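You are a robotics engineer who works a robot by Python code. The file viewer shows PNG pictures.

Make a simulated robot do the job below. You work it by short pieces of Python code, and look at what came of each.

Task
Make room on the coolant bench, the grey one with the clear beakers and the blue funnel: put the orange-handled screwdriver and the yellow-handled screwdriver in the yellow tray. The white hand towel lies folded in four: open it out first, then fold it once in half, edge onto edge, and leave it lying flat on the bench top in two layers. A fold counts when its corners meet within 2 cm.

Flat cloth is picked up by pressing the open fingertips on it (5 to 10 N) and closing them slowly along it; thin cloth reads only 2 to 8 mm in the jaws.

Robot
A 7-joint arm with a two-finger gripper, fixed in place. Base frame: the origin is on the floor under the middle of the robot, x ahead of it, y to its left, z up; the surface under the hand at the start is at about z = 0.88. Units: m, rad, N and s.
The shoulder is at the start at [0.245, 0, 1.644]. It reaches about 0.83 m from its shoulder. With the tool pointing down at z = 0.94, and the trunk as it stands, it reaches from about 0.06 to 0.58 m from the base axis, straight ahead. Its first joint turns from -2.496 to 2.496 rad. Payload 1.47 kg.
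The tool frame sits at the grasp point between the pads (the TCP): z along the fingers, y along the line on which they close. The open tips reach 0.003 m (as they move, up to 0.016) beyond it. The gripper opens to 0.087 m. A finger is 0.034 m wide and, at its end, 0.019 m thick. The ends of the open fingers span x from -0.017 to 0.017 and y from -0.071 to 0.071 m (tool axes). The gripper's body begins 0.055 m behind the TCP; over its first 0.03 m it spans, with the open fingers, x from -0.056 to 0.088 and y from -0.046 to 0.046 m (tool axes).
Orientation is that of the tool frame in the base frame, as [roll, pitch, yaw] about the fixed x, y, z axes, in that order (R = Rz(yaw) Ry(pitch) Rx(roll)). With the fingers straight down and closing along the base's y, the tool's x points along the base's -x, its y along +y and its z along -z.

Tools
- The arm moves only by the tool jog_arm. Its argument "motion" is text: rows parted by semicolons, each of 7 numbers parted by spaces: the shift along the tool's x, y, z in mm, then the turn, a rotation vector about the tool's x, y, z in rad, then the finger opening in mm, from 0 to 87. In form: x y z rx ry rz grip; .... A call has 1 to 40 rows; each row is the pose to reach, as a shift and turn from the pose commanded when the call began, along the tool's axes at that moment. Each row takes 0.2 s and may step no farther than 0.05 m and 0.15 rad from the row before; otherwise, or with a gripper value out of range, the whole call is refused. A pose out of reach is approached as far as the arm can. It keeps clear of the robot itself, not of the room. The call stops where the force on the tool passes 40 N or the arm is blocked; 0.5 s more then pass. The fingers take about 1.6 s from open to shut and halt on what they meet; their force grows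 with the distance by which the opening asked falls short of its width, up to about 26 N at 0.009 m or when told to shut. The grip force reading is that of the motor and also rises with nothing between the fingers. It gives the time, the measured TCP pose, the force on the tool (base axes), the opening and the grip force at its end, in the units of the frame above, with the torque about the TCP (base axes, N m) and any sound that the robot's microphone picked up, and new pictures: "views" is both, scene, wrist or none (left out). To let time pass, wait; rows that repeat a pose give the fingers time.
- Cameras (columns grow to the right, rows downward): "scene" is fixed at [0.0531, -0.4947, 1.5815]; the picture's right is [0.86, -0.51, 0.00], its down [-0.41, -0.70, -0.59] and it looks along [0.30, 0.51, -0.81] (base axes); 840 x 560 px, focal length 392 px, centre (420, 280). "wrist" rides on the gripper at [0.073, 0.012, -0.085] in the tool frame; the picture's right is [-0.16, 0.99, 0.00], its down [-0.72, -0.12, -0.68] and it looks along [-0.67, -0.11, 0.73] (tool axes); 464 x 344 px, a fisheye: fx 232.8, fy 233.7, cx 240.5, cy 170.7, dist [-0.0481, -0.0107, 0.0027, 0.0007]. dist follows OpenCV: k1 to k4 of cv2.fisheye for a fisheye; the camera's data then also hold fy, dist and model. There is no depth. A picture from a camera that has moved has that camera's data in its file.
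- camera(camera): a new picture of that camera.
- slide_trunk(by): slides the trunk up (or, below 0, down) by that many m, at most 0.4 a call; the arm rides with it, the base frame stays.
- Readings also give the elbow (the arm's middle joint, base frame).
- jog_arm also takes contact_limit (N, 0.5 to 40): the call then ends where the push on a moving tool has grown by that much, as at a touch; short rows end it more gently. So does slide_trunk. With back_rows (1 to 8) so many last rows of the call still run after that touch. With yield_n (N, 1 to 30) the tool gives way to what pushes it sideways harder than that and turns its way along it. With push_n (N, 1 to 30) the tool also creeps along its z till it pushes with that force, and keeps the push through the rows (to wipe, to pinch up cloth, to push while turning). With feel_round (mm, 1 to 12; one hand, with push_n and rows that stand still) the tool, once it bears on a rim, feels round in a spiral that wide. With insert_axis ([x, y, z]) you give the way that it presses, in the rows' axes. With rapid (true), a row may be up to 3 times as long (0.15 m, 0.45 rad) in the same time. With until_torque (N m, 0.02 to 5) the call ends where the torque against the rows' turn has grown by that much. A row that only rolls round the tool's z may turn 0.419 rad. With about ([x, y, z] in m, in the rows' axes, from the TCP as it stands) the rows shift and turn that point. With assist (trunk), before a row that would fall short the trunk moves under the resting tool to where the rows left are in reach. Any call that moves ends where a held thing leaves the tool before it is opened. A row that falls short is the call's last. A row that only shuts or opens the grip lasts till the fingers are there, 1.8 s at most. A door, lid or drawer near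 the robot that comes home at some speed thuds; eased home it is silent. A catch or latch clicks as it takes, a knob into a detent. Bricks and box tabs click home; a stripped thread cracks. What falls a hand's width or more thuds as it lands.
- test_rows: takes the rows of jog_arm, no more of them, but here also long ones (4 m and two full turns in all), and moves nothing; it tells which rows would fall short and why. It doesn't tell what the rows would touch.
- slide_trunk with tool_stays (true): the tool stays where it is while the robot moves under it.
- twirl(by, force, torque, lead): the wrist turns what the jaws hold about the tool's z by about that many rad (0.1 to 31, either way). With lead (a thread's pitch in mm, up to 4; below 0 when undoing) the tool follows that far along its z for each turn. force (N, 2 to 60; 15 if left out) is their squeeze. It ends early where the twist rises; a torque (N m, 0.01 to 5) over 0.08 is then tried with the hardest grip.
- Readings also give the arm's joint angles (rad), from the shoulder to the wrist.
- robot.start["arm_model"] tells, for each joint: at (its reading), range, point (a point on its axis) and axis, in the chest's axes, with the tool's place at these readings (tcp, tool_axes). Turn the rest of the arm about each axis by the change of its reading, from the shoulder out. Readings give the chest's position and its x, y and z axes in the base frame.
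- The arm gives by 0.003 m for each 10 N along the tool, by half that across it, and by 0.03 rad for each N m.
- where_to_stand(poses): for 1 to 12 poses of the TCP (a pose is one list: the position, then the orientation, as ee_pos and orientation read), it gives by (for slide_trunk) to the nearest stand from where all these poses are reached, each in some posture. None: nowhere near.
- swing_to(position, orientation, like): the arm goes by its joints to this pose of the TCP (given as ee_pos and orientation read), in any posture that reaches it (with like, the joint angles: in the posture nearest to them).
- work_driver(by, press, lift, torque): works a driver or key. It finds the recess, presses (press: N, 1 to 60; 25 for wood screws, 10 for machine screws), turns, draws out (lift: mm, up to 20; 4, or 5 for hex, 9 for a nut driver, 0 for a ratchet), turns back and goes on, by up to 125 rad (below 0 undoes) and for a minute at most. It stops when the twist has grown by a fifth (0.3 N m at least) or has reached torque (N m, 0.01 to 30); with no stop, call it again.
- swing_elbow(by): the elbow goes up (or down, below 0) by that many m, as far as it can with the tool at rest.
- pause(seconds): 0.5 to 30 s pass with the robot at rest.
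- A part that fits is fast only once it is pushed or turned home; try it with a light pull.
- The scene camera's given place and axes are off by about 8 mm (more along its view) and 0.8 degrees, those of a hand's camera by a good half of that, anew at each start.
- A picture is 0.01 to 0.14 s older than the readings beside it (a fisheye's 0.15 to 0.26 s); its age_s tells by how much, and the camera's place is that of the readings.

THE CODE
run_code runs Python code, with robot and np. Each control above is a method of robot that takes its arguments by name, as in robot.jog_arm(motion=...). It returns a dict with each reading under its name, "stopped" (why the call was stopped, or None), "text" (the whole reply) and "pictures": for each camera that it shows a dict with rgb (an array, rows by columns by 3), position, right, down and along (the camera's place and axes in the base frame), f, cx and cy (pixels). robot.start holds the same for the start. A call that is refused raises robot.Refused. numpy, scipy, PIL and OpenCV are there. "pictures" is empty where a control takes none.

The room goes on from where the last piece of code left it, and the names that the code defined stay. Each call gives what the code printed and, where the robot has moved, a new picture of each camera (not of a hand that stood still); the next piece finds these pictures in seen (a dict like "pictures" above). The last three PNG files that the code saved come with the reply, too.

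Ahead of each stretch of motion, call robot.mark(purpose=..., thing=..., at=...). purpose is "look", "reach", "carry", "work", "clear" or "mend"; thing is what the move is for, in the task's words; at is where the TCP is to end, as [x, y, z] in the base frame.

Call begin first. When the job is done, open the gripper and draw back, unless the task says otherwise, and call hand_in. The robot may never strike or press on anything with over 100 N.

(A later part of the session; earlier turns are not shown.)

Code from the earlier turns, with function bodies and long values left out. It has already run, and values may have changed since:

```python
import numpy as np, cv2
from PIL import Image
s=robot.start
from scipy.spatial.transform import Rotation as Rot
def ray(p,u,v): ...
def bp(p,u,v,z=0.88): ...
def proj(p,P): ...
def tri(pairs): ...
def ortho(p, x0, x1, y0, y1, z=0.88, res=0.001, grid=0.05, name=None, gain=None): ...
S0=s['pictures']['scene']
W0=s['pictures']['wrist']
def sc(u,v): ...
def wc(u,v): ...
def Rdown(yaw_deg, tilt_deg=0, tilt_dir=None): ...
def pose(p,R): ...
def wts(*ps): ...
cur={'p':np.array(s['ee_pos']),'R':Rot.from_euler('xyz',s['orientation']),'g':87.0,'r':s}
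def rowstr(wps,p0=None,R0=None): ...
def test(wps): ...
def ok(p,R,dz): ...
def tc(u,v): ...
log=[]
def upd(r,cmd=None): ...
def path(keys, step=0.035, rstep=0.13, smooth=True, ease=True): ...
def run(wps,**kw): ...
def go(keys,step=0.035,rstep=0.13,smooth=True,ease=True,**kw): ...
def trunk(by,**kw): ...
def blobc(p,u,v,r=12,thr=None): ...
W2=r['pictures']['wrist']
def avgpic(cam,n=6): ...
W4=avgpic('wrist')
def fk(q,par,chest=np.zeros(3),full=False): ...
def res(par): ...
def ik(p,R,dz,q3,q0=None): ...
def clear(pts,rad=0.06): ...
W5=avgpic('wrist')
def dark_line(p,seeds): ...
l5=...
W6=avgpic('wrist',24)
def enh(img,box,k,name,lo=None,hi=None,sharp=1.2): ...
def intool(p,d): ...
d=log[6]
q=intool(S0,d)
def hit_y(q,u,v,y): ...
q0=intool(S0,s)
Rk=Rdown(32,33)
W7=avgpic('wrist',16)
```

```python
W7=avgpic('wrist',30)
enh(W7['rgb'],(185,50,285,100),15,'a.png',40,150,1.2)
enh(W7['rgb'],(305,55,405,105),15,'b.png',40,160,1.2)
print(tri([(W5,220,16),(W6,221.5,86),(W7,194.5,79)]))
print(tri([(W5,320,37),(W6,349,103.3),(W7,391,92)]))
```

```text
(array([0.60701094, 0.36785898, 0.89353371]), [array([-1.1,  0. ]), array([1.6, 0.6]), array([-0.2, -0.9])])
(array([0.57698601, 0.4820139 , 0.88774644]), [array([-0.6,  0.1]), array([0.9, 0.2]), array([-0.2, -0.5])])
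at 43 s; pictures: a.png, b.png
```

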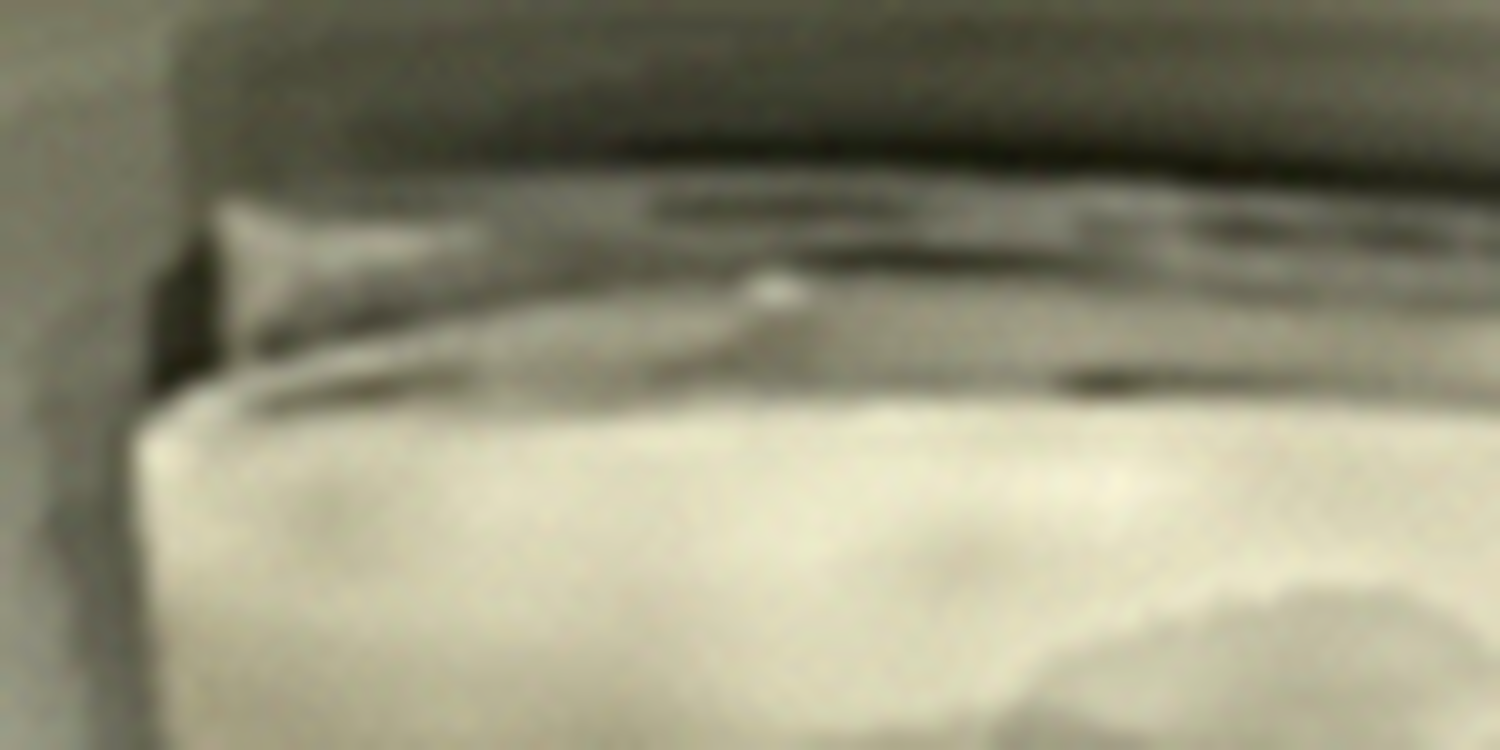

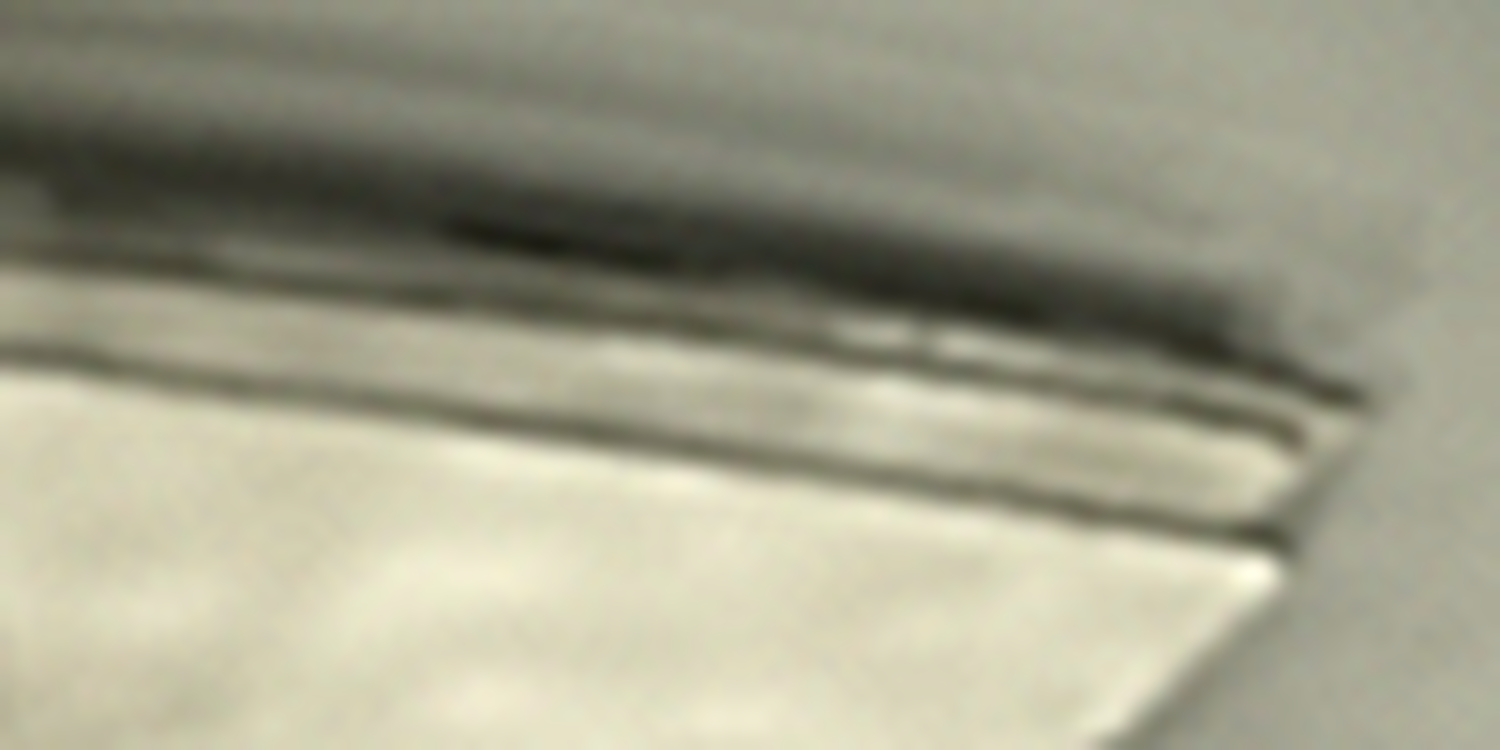

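```python
robot.mark(purpose='reach',thing='white hand towel',at=[0.625,0.400,0.908])
wp=[([0.625,0.399,0.923],Rk,4)]+[([0.625,0.400,z],Rk,4) for z in (0.920,0.917,0.915,0.913,0.911,0.909,0.907,0.905,0.903,0.901)]
r=run(wp,contact_limit=1.5)
W8=avgpic('wrist',10)
enh(W8['rgb'],(150,70,410,190),6,'a.png',20,170,0.8)
```

```text
{'stopped': "stopped in row 11: the force on the tool changed by as much as was asked; the commanded pose now lies on the row's line, as far along as the tool got", 'time': 45.6, 'ee_pos': [0.6253, 0.3998, 0.905], 'orientation': [3.129, 0.573, -2.583], 'wrist_force': [-0.2, -0.2, 1.6], 'opening': 0.0051, 'gripper_force': 6.1, 'elbow': [0.4373, 0.2288, 1.1579], 'joint angles': [-0.843, 0.361, -0.023, 0.014, -0.316, -0.202, 0.524], 'chest position': [0.0005, 0.0004, 1.3659]}
['ft_torque: [0.04, 0.05, 0.03]', "out of reach, approached as far as the arm can: row 11 (row 11: the arm can't take that pose from this posture; short by 0.004 m and 0.0 rad)", "joints allow a turn about the tool's z of: [2.443, -3.491]", "stopped in row 11: the force on the tool changed by as much as was asked; the commanded pose now lies on the row's line, as far along as the tool got"]
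at 46 s; pictures: scene, wrist, a.png
```

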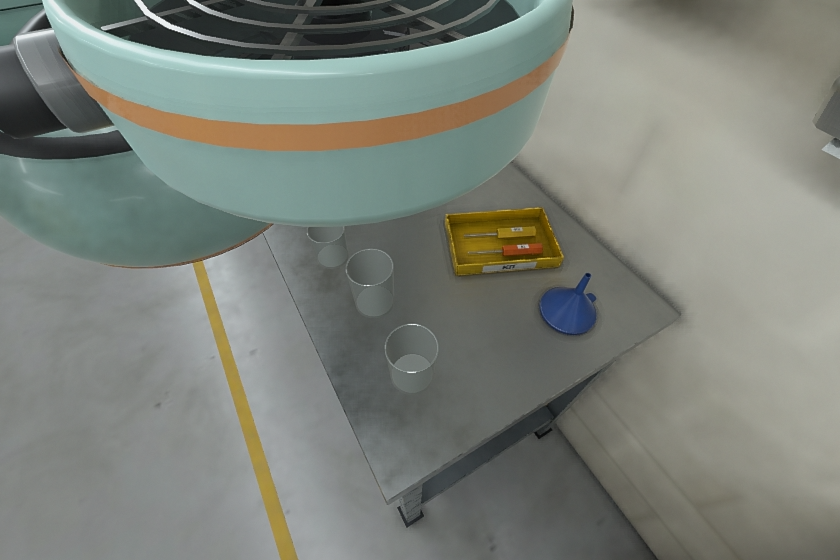

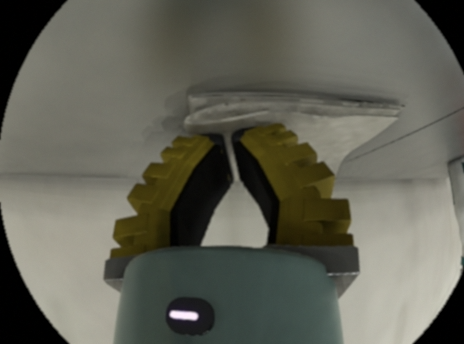

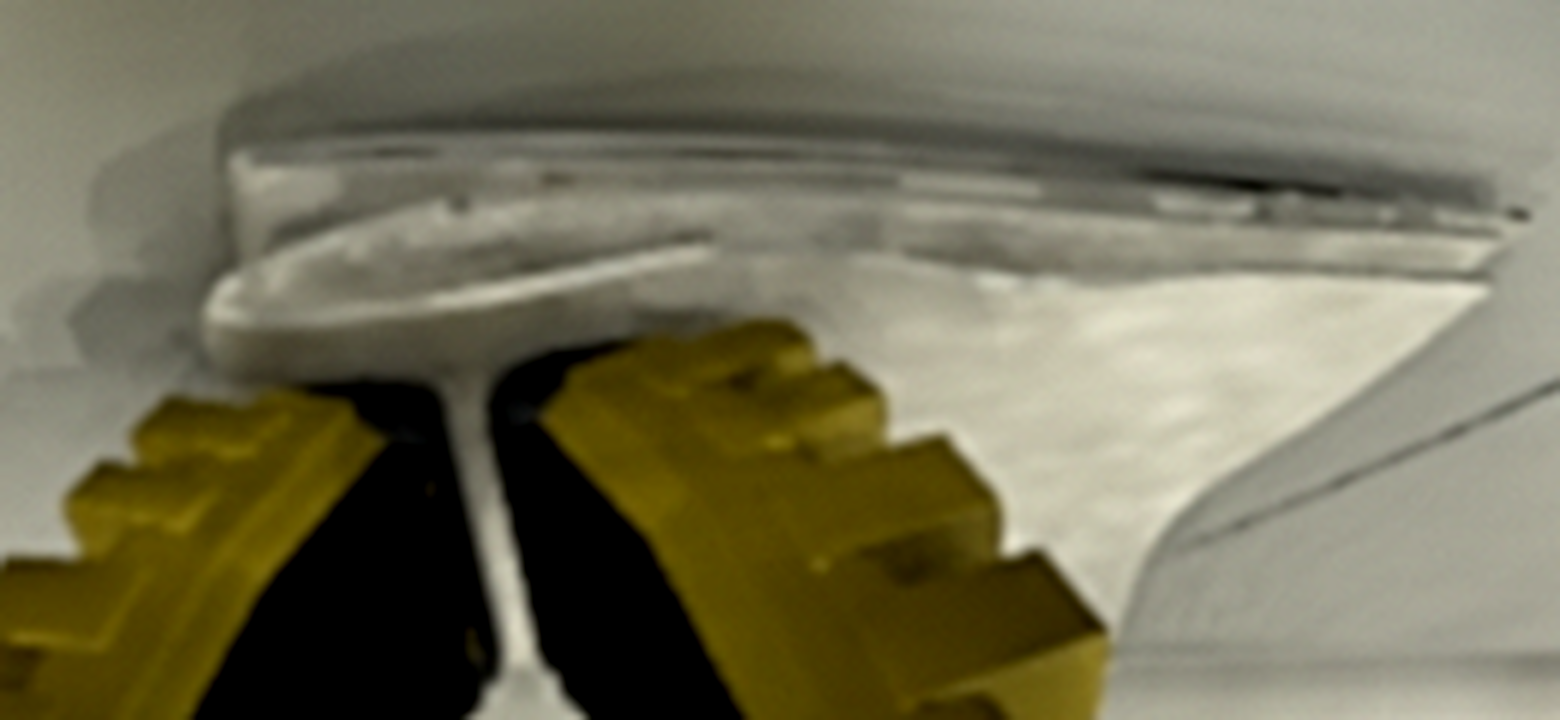

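```python
robot.mark(purpose='carry',thing='white hand towel',at=[0.603,0.388,0.904])
p=cur['p'].copy(); d=np.array([-np.cos(np.radians(28)),-np.sin(np.radians(28)),0])
wp=[(p+d*k+[0,0,-0.0005],Rk,4) for k in (0.004,0.009,0.015,0.021,0.025)]
r=run(wp)
W9=avgpic('wrist',10)
enh(W9['rgb'],(150,70,410,190),6,'a.png',20,170,0.8)
```

```text
{'stopped': None, 'time': 47.0, 'ee_pos': [0.6012, 0.3903, 0.9056], 'orientation': [3.141, 0.579, -2.592], 'wrist_force': [0.4, 0.6, 1.6], 'opening': 0.0066, 'gripper_force': 5.3, 'elbow': [0.4243, 0.2581, 1.1999], 'joint angles': [-1.206, 0.461, 0.192, -0.164, -0.464, -0.068, 0.728], 'chest position': [0.0005, 0.0004, 1.3662]}
['ft_torque: [0.02, -0.01, 0.01]', "joints allow a turn about the tool's z of: [2.618, -4.363]"]
at 47 s; pictures: scene, wrist, a.png
```

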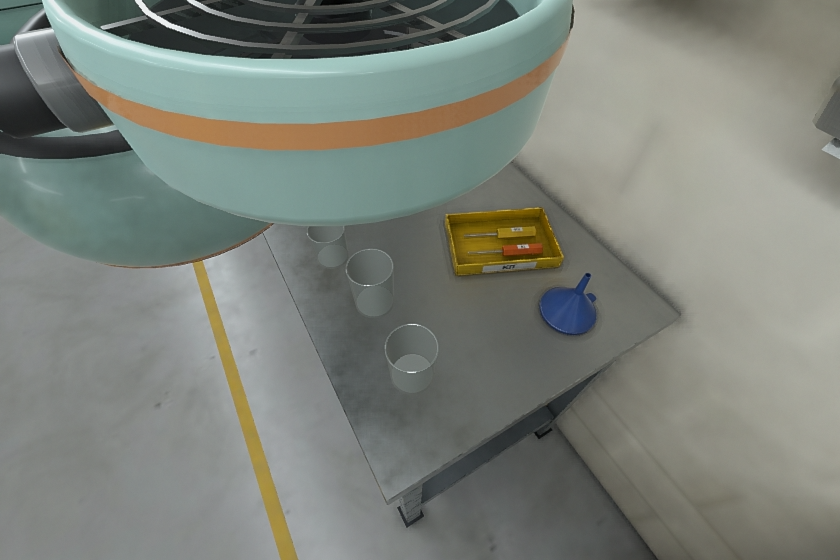

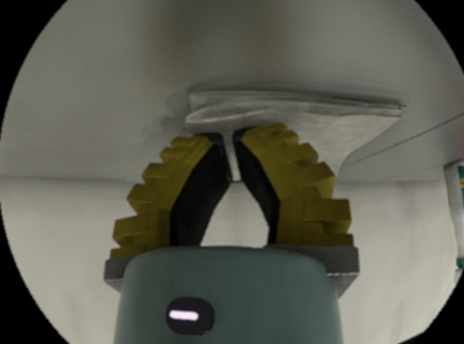

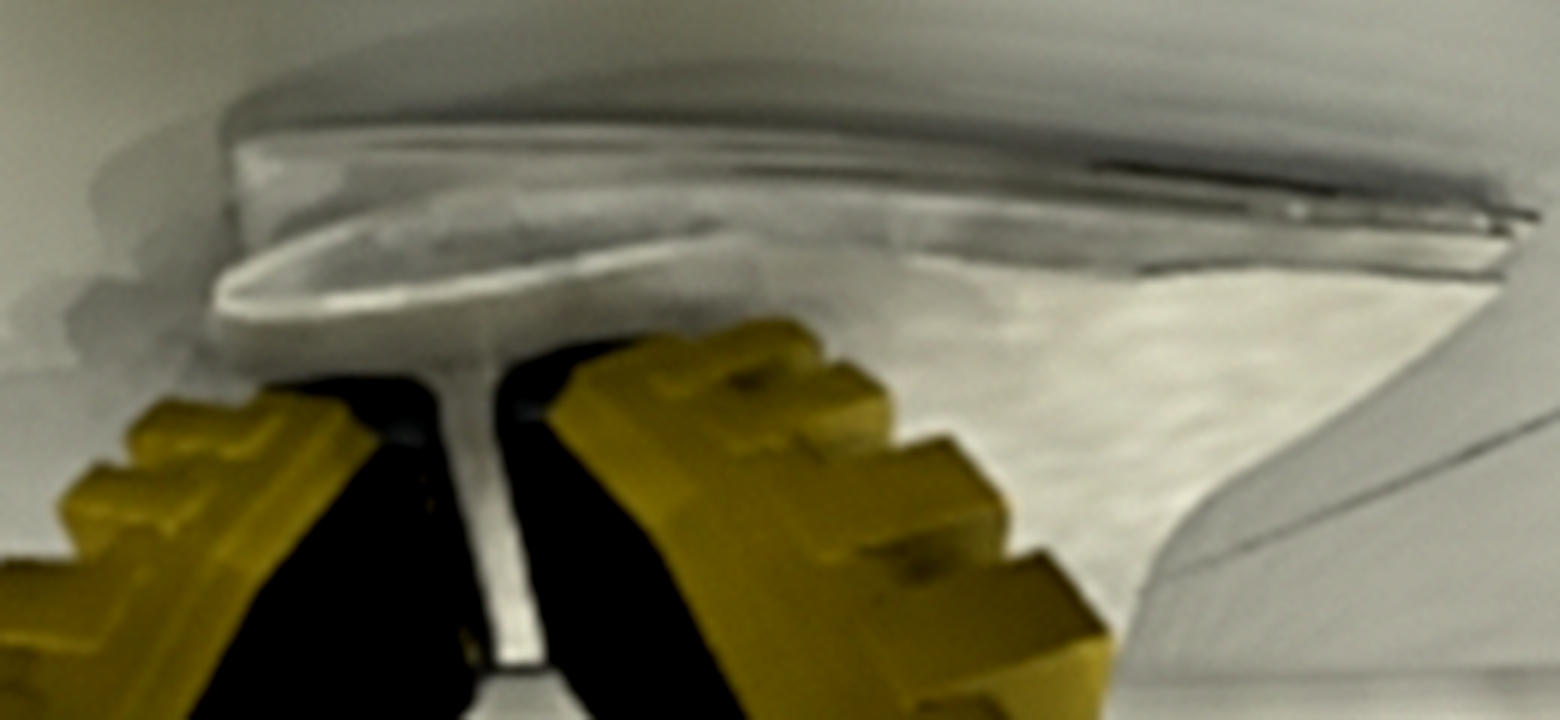

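```python
def dirv(a): return np.array([np.cos(np.radians(a)),np.sin(np.radians(a)),0])
tipc=np.array([0.016,0,0.016])
c0=cur['p']+cur['R'].apply(tipc); print(c0)
Tend=np.array([0.553,0.305,0]); c1=Tend-0.016*dirv(-69); c1[2]=c0[2]
wp=[]
N=26
def ss(x): x=np.clip(x,0,1); return x*x*(3-2*x)
for i in range(1,N+1):
    f=i/N
    yaw=32-101*ss((f-0.25)/0.75)
    tilt=33*(1-ss(f/0.55))
    mid=np.array([0.545,0.31,c0[2]])
    c=c0+(mid-c0)*ss(f/0.55)+(c1-mid)*ss((f-0.5)/0.5)
    R=Rdown(yaw,tilt); wp.append((c-R.apply(tipc),R,4))
print(test(wp))
q=cur['r']['joint angles']
for p_,R_,_ in wp[::3]+wp[-1:]:
    q_,e,pts=ik(p_,R_,-0.192,0.2); print(p_.round(3),q_.round(2),round(e,4),clear(pts))
```

```text
[0.59923666 0.3855702  0.88236705]
every row is in reach
[0.603 0.387 0.904] [-1.23  0.27  0.2   0.14  0.05 -0.29  0.43] 0.0 [0.173 0.013 0.079]
[0.595 0.375 0.904] [-1.2   0.27  0.2   0.16  0.11 -0.34  0.37] 0.0 [0.175 0.02  0.088]
[0.582 0.355 0.902] [-1.16  0.28  0.2   0.16  0.18 -0.41  0.3 ] 0.0 [0.185 0.032 0.098]
[0.57  0.332 0.9  ] [-1.13  0.31  0.2   0.13  0.19 -0.45  0.38] 0.0 [0.2   0.044 0.102]
[0.562 0.313 0.899] [-1.1   0.32  0.2   0.11  0.22 -0.48  0.63] 0.0 [0.209 0.058 0.102]
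[0.561 0.307 0.898] [-1.08  0.31  0.2   0.13  0.24 -0.5   1.02] 0.0 [0.204 0.063 0.102]
[0.558 0.304 0.898] [-1.07  0.29  0.2   0.15  0.25 -0.51  1.43] 0.0 [0.198 0.063 0.102]
[0.555 0.304 0.898] [-1.08  0.29  0.2   0.16  0.26 -0.52  1.77] 0.0 [0.194 0.061 0.102]
[0.553 0.305 0.898] [-1.08  0.28  0.2   0.17  0.26 -0.52  1.96] 0.0 [0.193 0.059 0.102]
[0.553 0.305 0.898] [-1.08  0.28  0.2   0.17  0.26 -0.52  1.97] 0.0 [0.193 0.059 0.102]
at 47 s; pictures: scene, wrist
```

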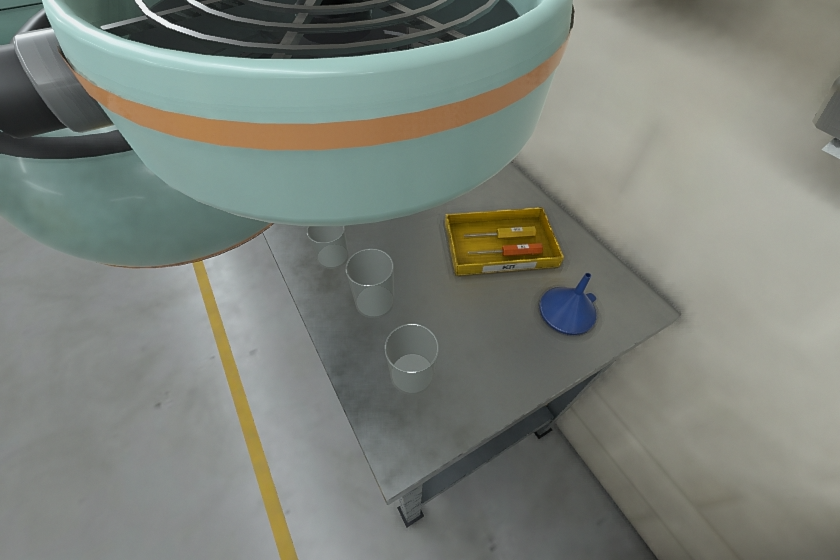

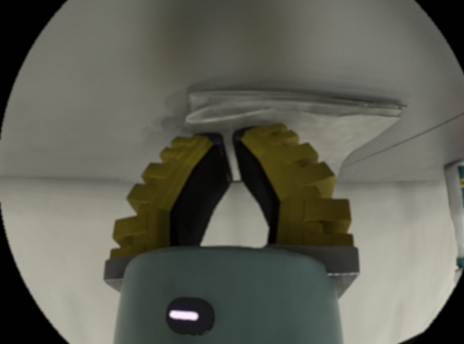

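```python
robot.mark(purpose='carry',thing='white hand towel',at=[0.553,0.305,0.899])
r=run(wp,push_n=2.5)
W10=avgpic('wrist',8)
enh(W10['rgb'],(100,30,420,260),4,'a.png',20,190,0.8)
ortho(W10,0.42,0.72,0.12,0.42,z=0.886,res=0.0003,name='b.png')
```

```text
{'stopped': None, 'time': 52.4, 'ee_pos': [0.5528, 0.3069, 0.8996], 'orientation': [3.137, -0.002, 1.937], 'wrist_force': [0.3, 0.6, 2.5], 'opening': 0.0066, 'gripper_force': 6.0, 'elbow': [0.4605, 0.2399, 1.2245], 'joint angles': [-1.112, 0.482, 0.22, -0.143, 0.073, -0.291, 1.834], 'chest position': [0.0006, 0.0004, 1.3662]}
['ft_torque: [0.02, -0.03, 0.01]', "joints allow a turn about the tool's z of: [1.222, -5.061]"]
at 52 s; pictures: scene, wrist, a.png, b.png
```

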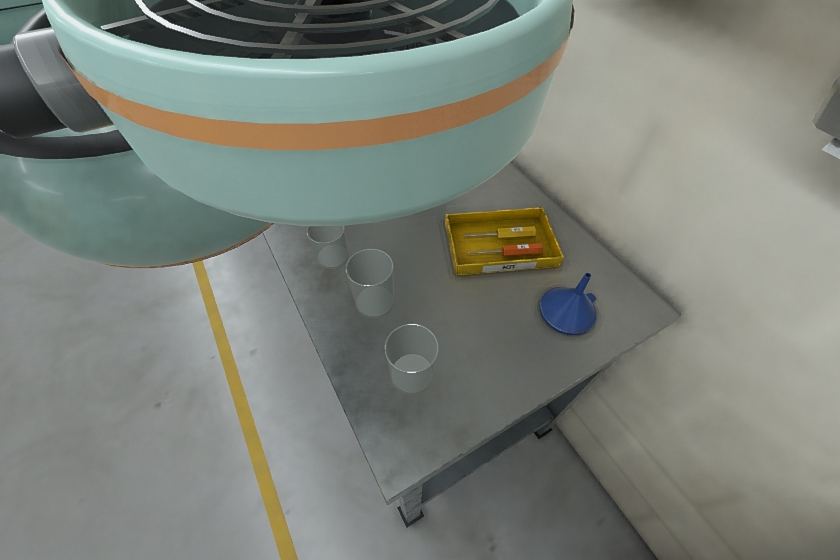

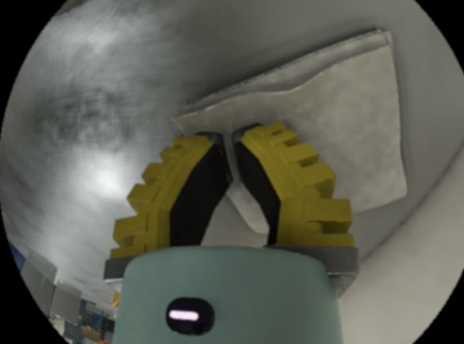

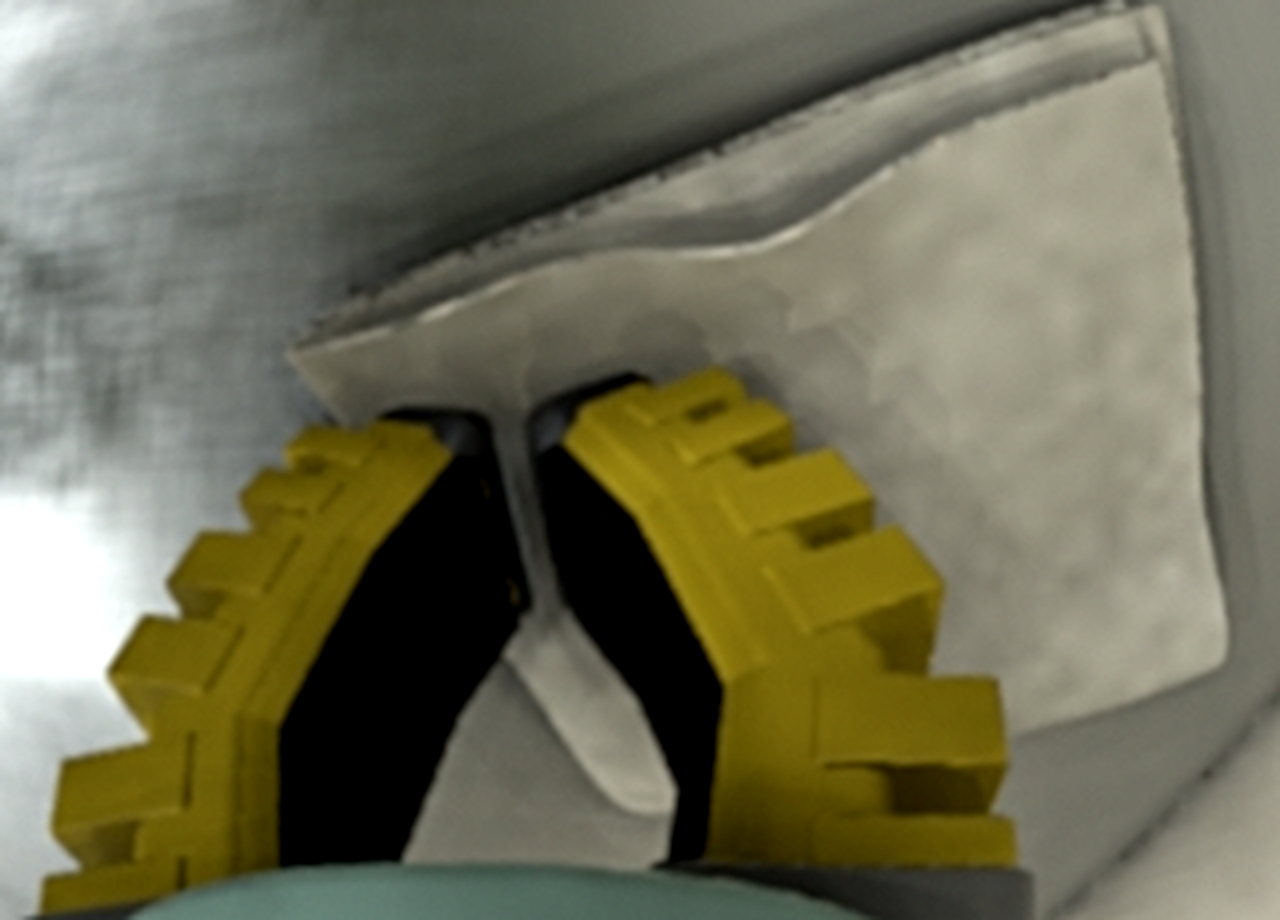

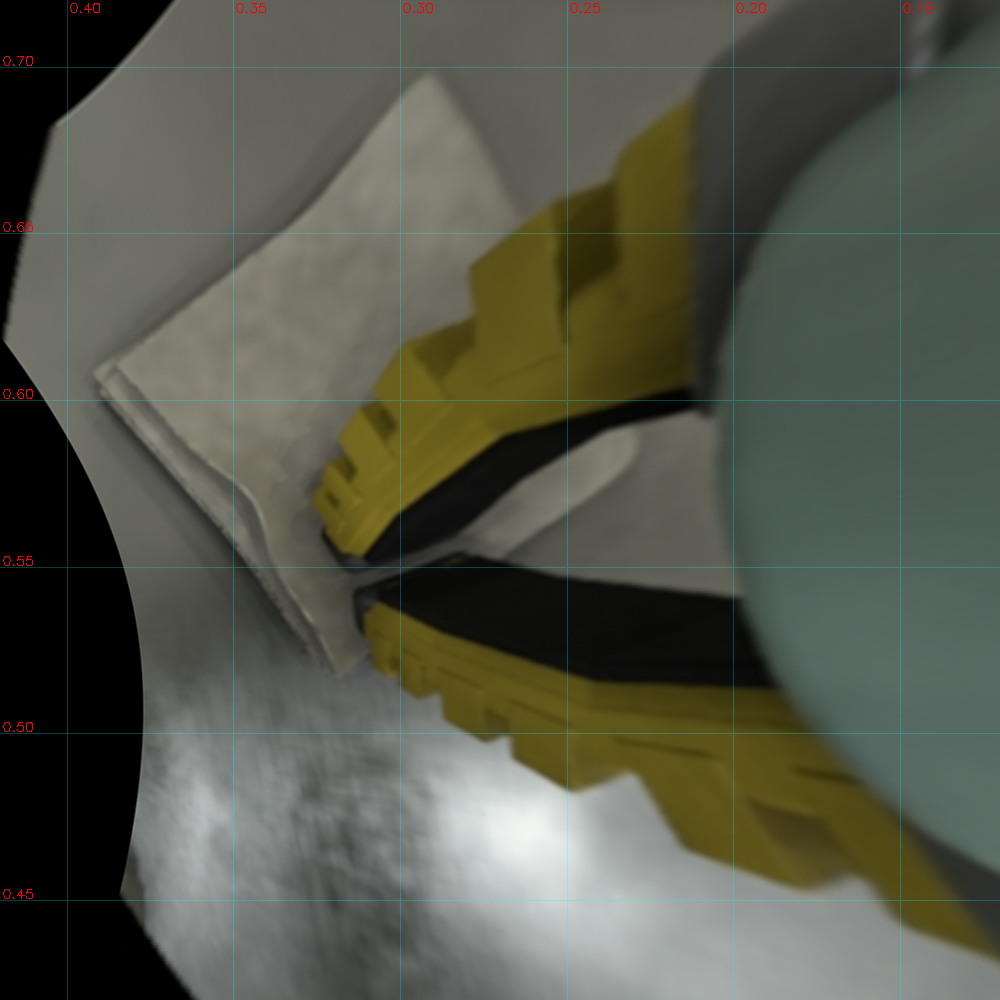

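```python
robot.mark(purpose='carry',thing='white hand towel',at=[0.548,0.313,0.899])
p=cur['p'].copy(); wp=[]
for i in range(1,9):
    f=ss(i/8); wp.append((p+f*np.array([-0.006,0.006,0]),Rdown(-69-36*f),4))
print(test(wp))
r=run(wp,push_n=4)
W11=avgpic('wrist',8)
enh(W11['rgb'],(100,0,420,260),4,'a.png',20,190,0.8)
ortho(W11,0.42,0.72,0.12,0.42,z=0.886,res=0.0003,name='b.png')
```

```text
every row is in reach
{'stopped': None, 'time': 54.6, 'ee_pos': [0.5493, 0.314, 0.8982], 'orientation': [3.138, 0.005, 1.305], 'wrist_force': [0.5, 1.5, 2.3], 'opening': 0.0066, 'gripper_force': 5.4, 'elbow': [0.4461, 0.2413, 1.2171], 'joint angles': [-1.23, 0.452, 0.274, -0.101, 0.126, -0.33, 2.457], 'chest position': [0.0006, 0.0004, 1.3662]}
['ft_torque: [0.03, -0.04, 0.04]', "joints allow a turn about the tool's z of: [0.524, -5.76]"]
at 55 s; pictures: scene, wrist, a.png, b.png
```

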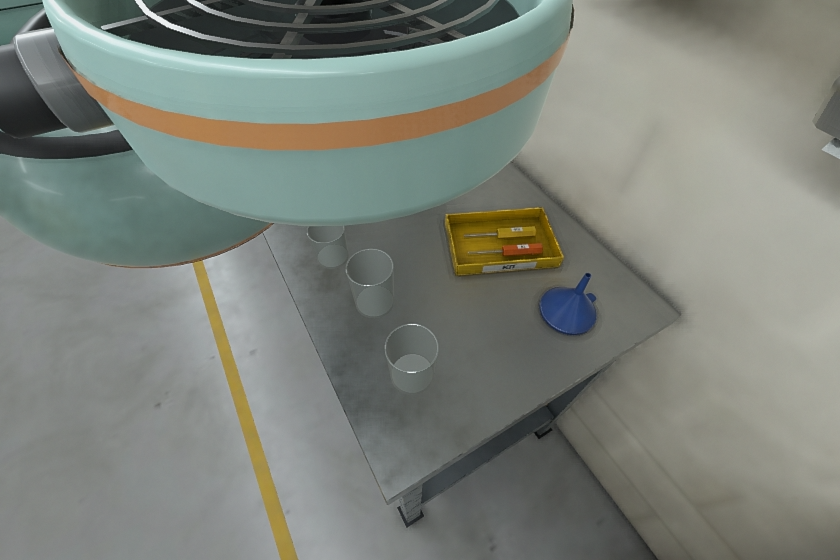

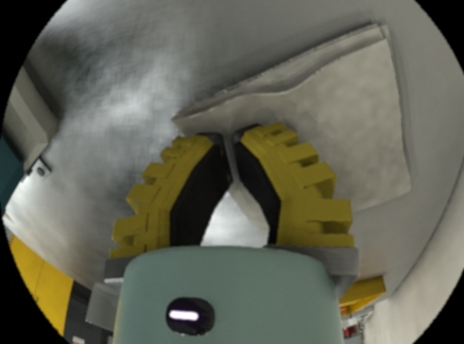

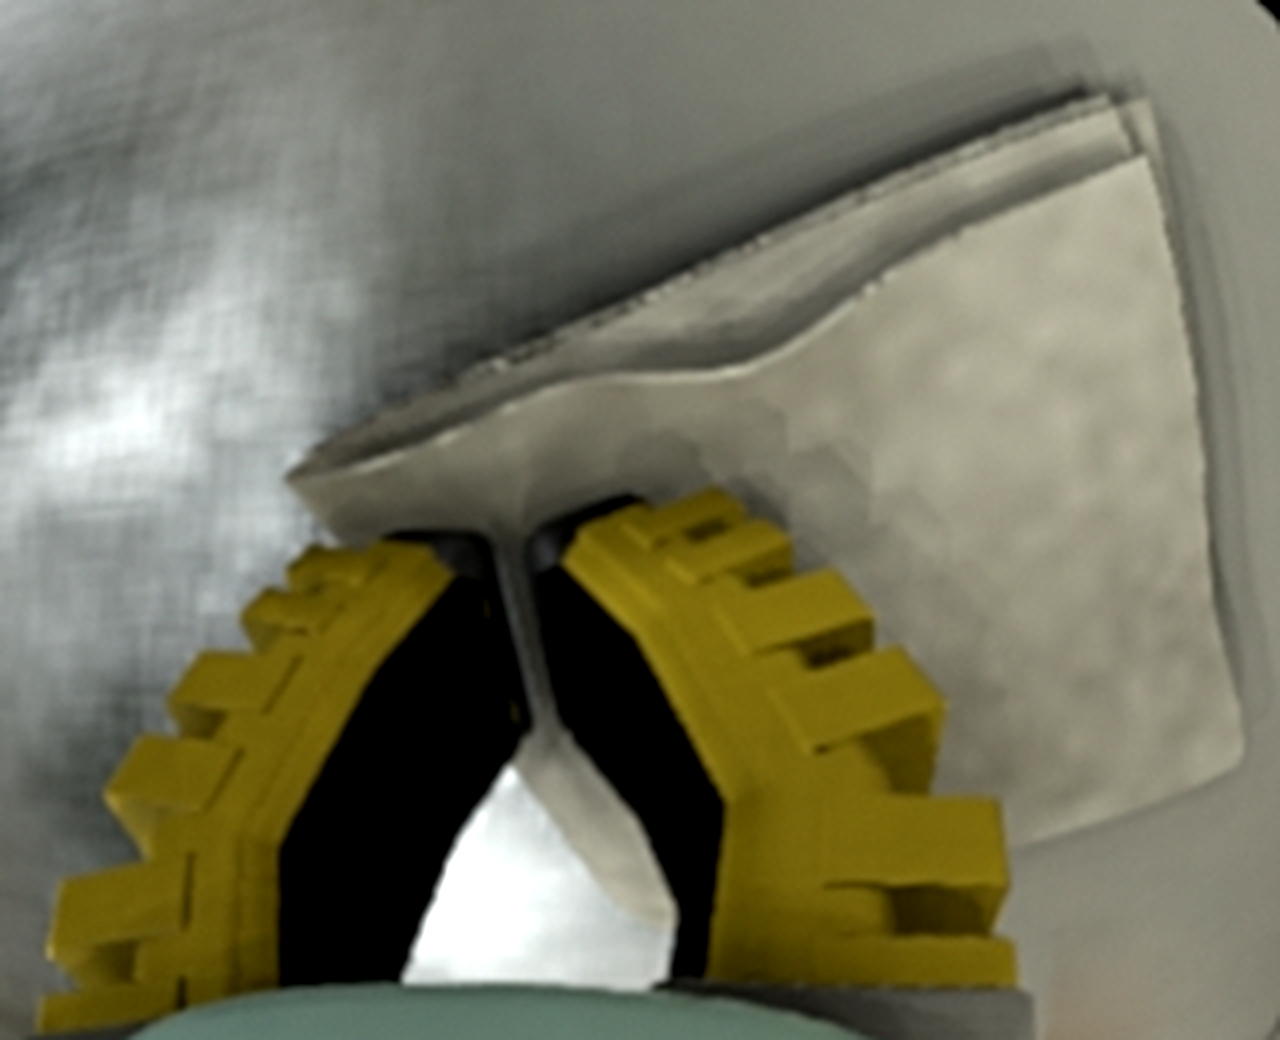

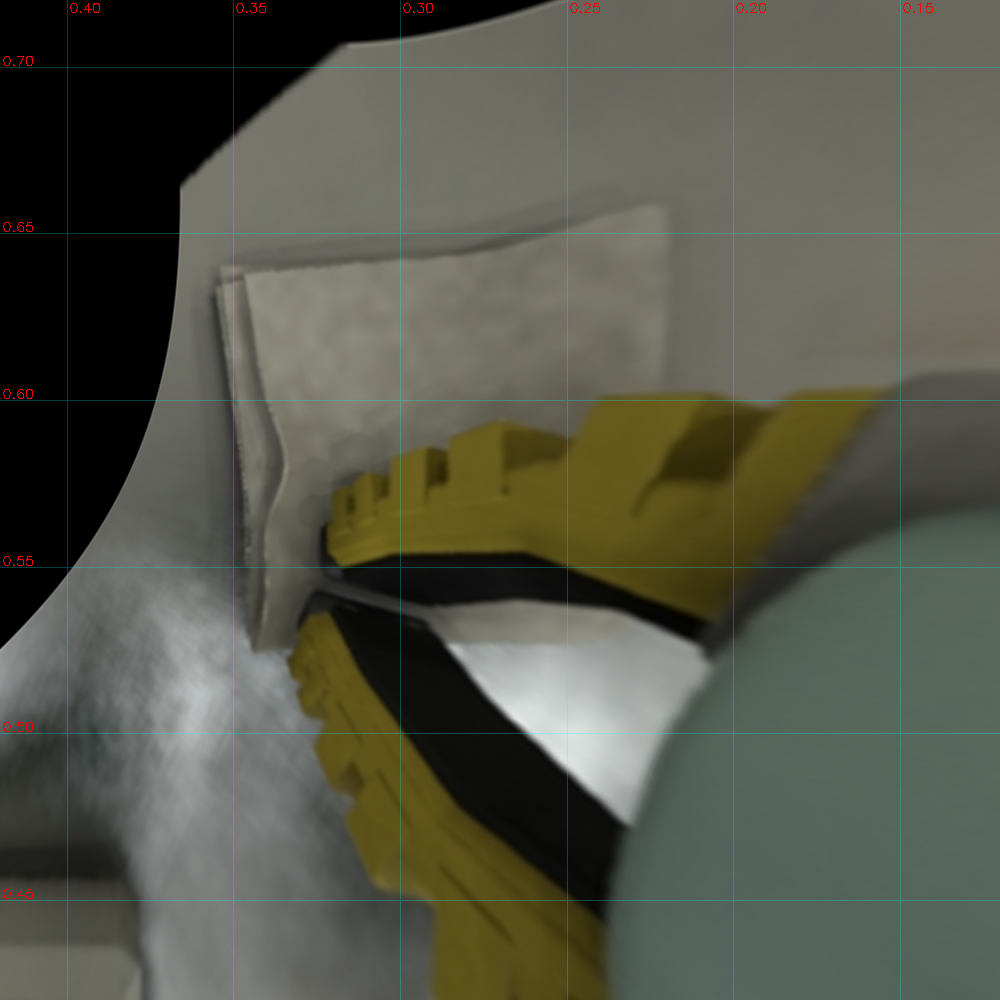

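```python
import time
Wt=intool(W0,s); print(Wt['position'],Wt['along'])
def prof(img,x=0.017,res=0.0001):
    ys=np.arange(-0.045,0.045,res); zs=np.arange(-0.025,0.025,res)
    Z,Y=np.meshgrid(zs,ys,indexing='ij')
    uv=proj(Wt,np.stack([np.full_like(Y,x),Y,Z],-1)).astype(np.float32)
    o=cv2.remap(np.ascontiguousarray(img),uv[...,0],uv[...,1],cv2.INTER_CUBIC)
    o=(255*(o/255.)**0.6).astype(np.uint8); ov=o.copy()
    for y in np.arange(-0.04,0.041,0.01): c=int((y+0.045)/res); cv2.line(ov,(c,0),(c,499),(0,255,255),1); cv2.putText(ov,'%d'%round(y*1000),(c+2,12),0,0.45,(255,0,0),1)
    for z in np.arange(-0.02,0.021,0.005): c=int((z+0.025)/res); cv2.line(ov,(0,c),(899,c),(0,255,255),1); cv2.putText(ov,'%d'%round(z*1000),(2,c-2),0,0.45,(255,0,0),1)
    return cv2.addWeighted(o,0.5,ov,0.5,0)
Image.fromarray(np.vstack([np.hstack([prof(W4['rgb']),prof(W7['rgb'])]),np.hstack([prof(W2['rgb']),prof(W11['rgb'])])])).save('a.png')
```

```text
[ 0.0728195   0.01213514 -0.08250721] [-0.67147052 -0.1060961   0.73336301]
at 55 s; pictures: a.png
```

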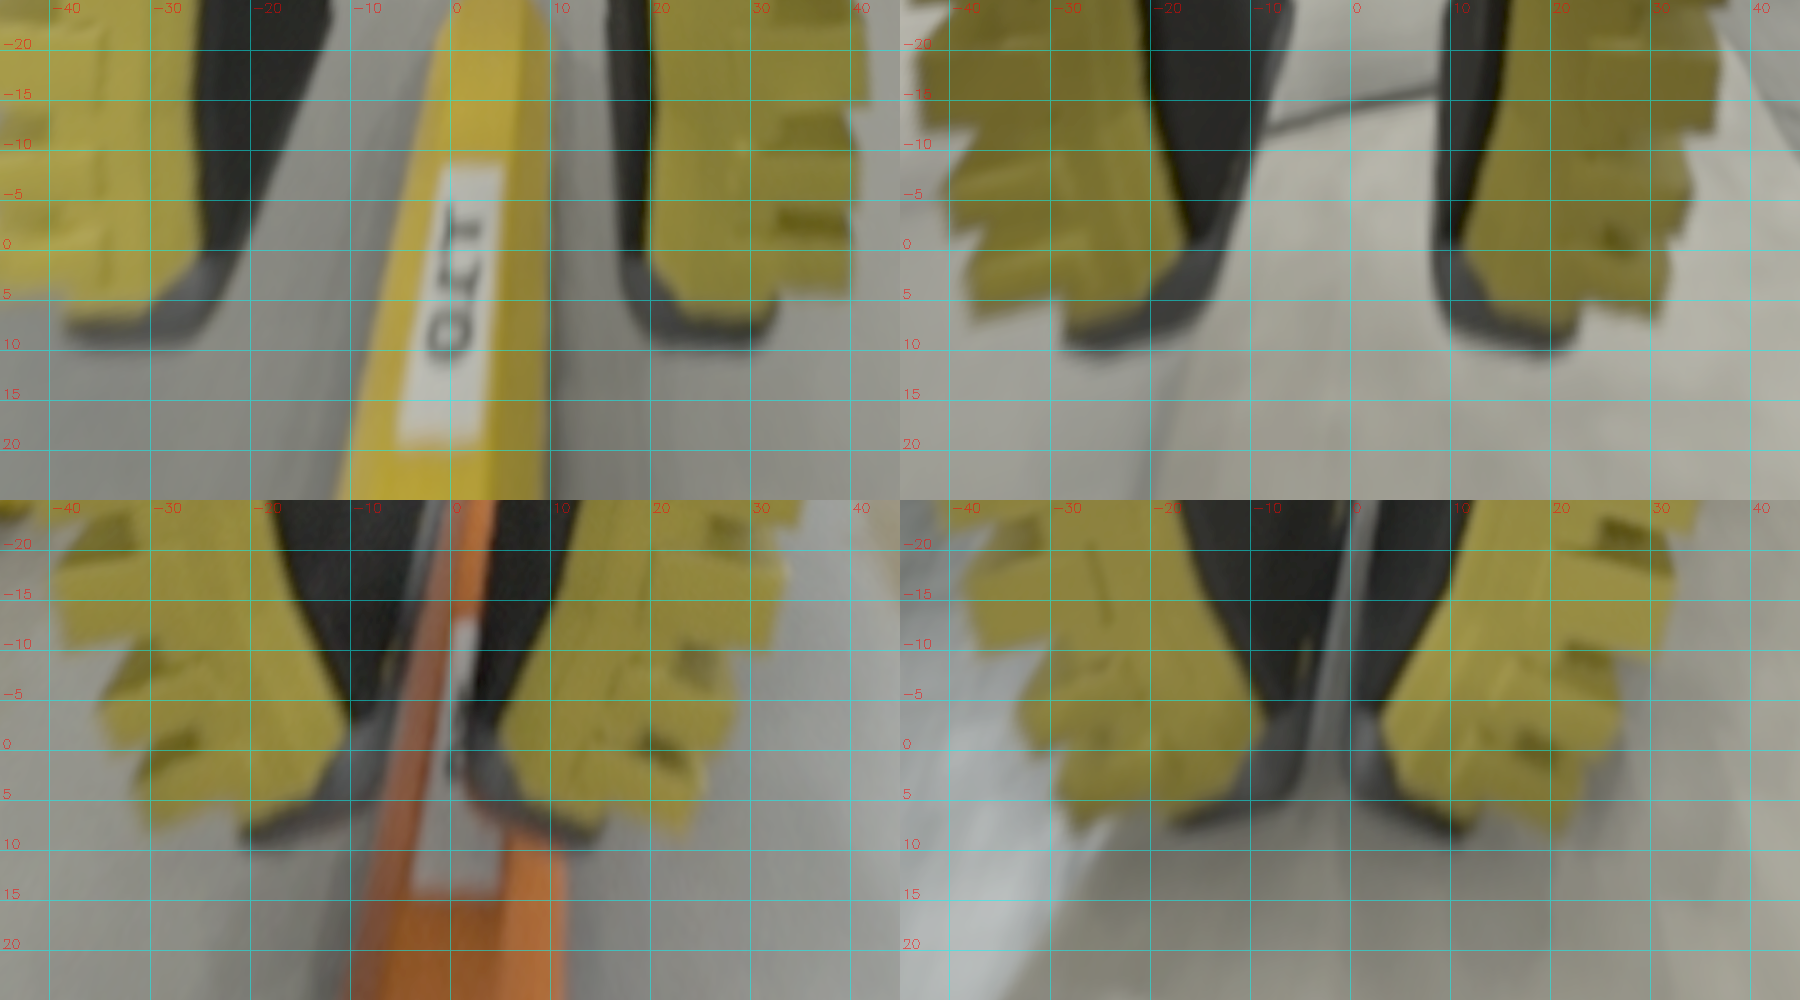

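```python
def RL(yaw,roll=0,pitch=0):
    # roll>0: fingers point toward tool +y side (that finger is higher); pitch>0: fingers point away from the camera side
    R=Rdown(yaw,pitch)
    return Rot.from_rotvec(dirv(yaw)*np.radians(roll))*R
print(RL(5,10).apply([0,0,1]),RL(5,10).apply([0,1,0]))
pre=np.array([0.587,0.331,0.912])
for dz in (0.03,0.045,0.06):
    o=np.array([0,0,dz])
    wp=path([(cur['p']+[0,0,0.015],cur['R'],4),(pre+o,RL(5,4),32)])
    w2=[(pre+o-[0,0,0.016],RL(5,4),32),(np.array([0.589,0.30,0.96])+o,RL(5,8),0),(np.array([0.594,0.232,0.99])+o,RL(5,15),0),(np.array([0.6,0.16,0.955])+o,RL(5,25),0),(np.array([0.604,0.11,0.905])+o,RL(5,30),0)]
    print(dz,test(wp+w2))
```

```text
[-0.01513444  0.17298739 -0.98480775] [-0.08583165  0.98106026  0.17364818]
0.03 every row is in reach
0.045 every row is in reach
0.06 every row is in reach
at 55 s; pictures: scene, wrist
```

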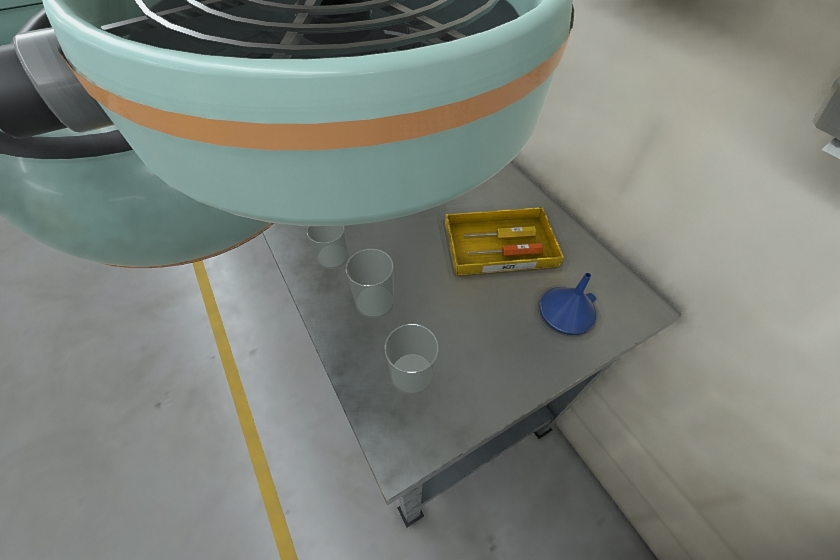

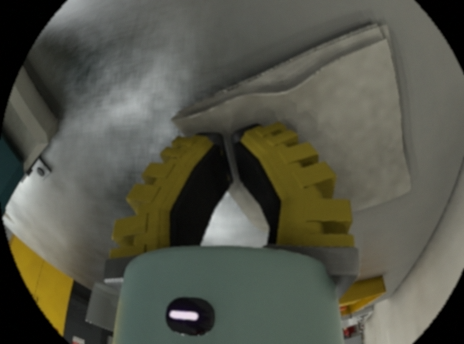

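```python
robot.mark(purpose='reach',thing='white hand towel',at=[0.587,0.331,0.898])
wp=[(cur['p']+[0,0,0.006],cur['R'],4),(cur['p']+[0,0,0.018],cur['R'],6)]
sv=dict(cur); cur.update(p=wp[-1][0],g=6)
wp+=path([([0.587,0.331,0.955],RL(5,4),32)],rstep=0.14)
cur.update(sv)
r=run(wp)
W12=avgpic('wrist',6)
r=trunk(-0.04)
W13=avgpic('wrist',10)
enh(W13['rgb'],(60,0,380,260),4,'a.png',20,190,0.8)
ortho(W12,0.47,0.72,0.17,0.42,z=0.887,res=0.00025,name='b.png')
```

```text
{'stopped': None, 'time': 59.0, 'ee_pos': [0.5862, 0.3275, 0.9516], 'orientation': [3.068, -0.011, -3.055], 'wrist_force': [0.4, 0.3, -0.3], 'opening': 0.033, 'gripper_force': 5.0, 'elbow': [0.4957, 0.2286, 1.2663], 'joint angles': [-0.728, 0.531, -0.005, -0.148, 0.08, -0.321, 0.607], 'chest position': [0.0004, 0.0003, 1.3662]}
['ft_torque: [0.01, -0.01, -0.01]', "joints allow a turn about the tool's z of: [2.443, -3.665]"]
{'stopped': None, 'time': 60.0, 'ee_pos': [0.5844, 0.3298, 0.9119], 'orientation': [3.066, -0.009, -3.055], 'wrist_force': [0.6, 0.9, -0.4], 'opening': 0.0336, 'gripper_force': 4.8, 'elbow': [0.4951, 0.2294, 1.2253], 'joint angles': [-0.764, 0.529, 0.019, -0.147, 0.079, -0.323, 0.593], 'chest position': [0.001, 0.0002, 1.3259]}
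['ft_torque: [-0.03, 0.0, 0.02]']
at 60 s; pictures: scene, wrist, a.png, b.png
```

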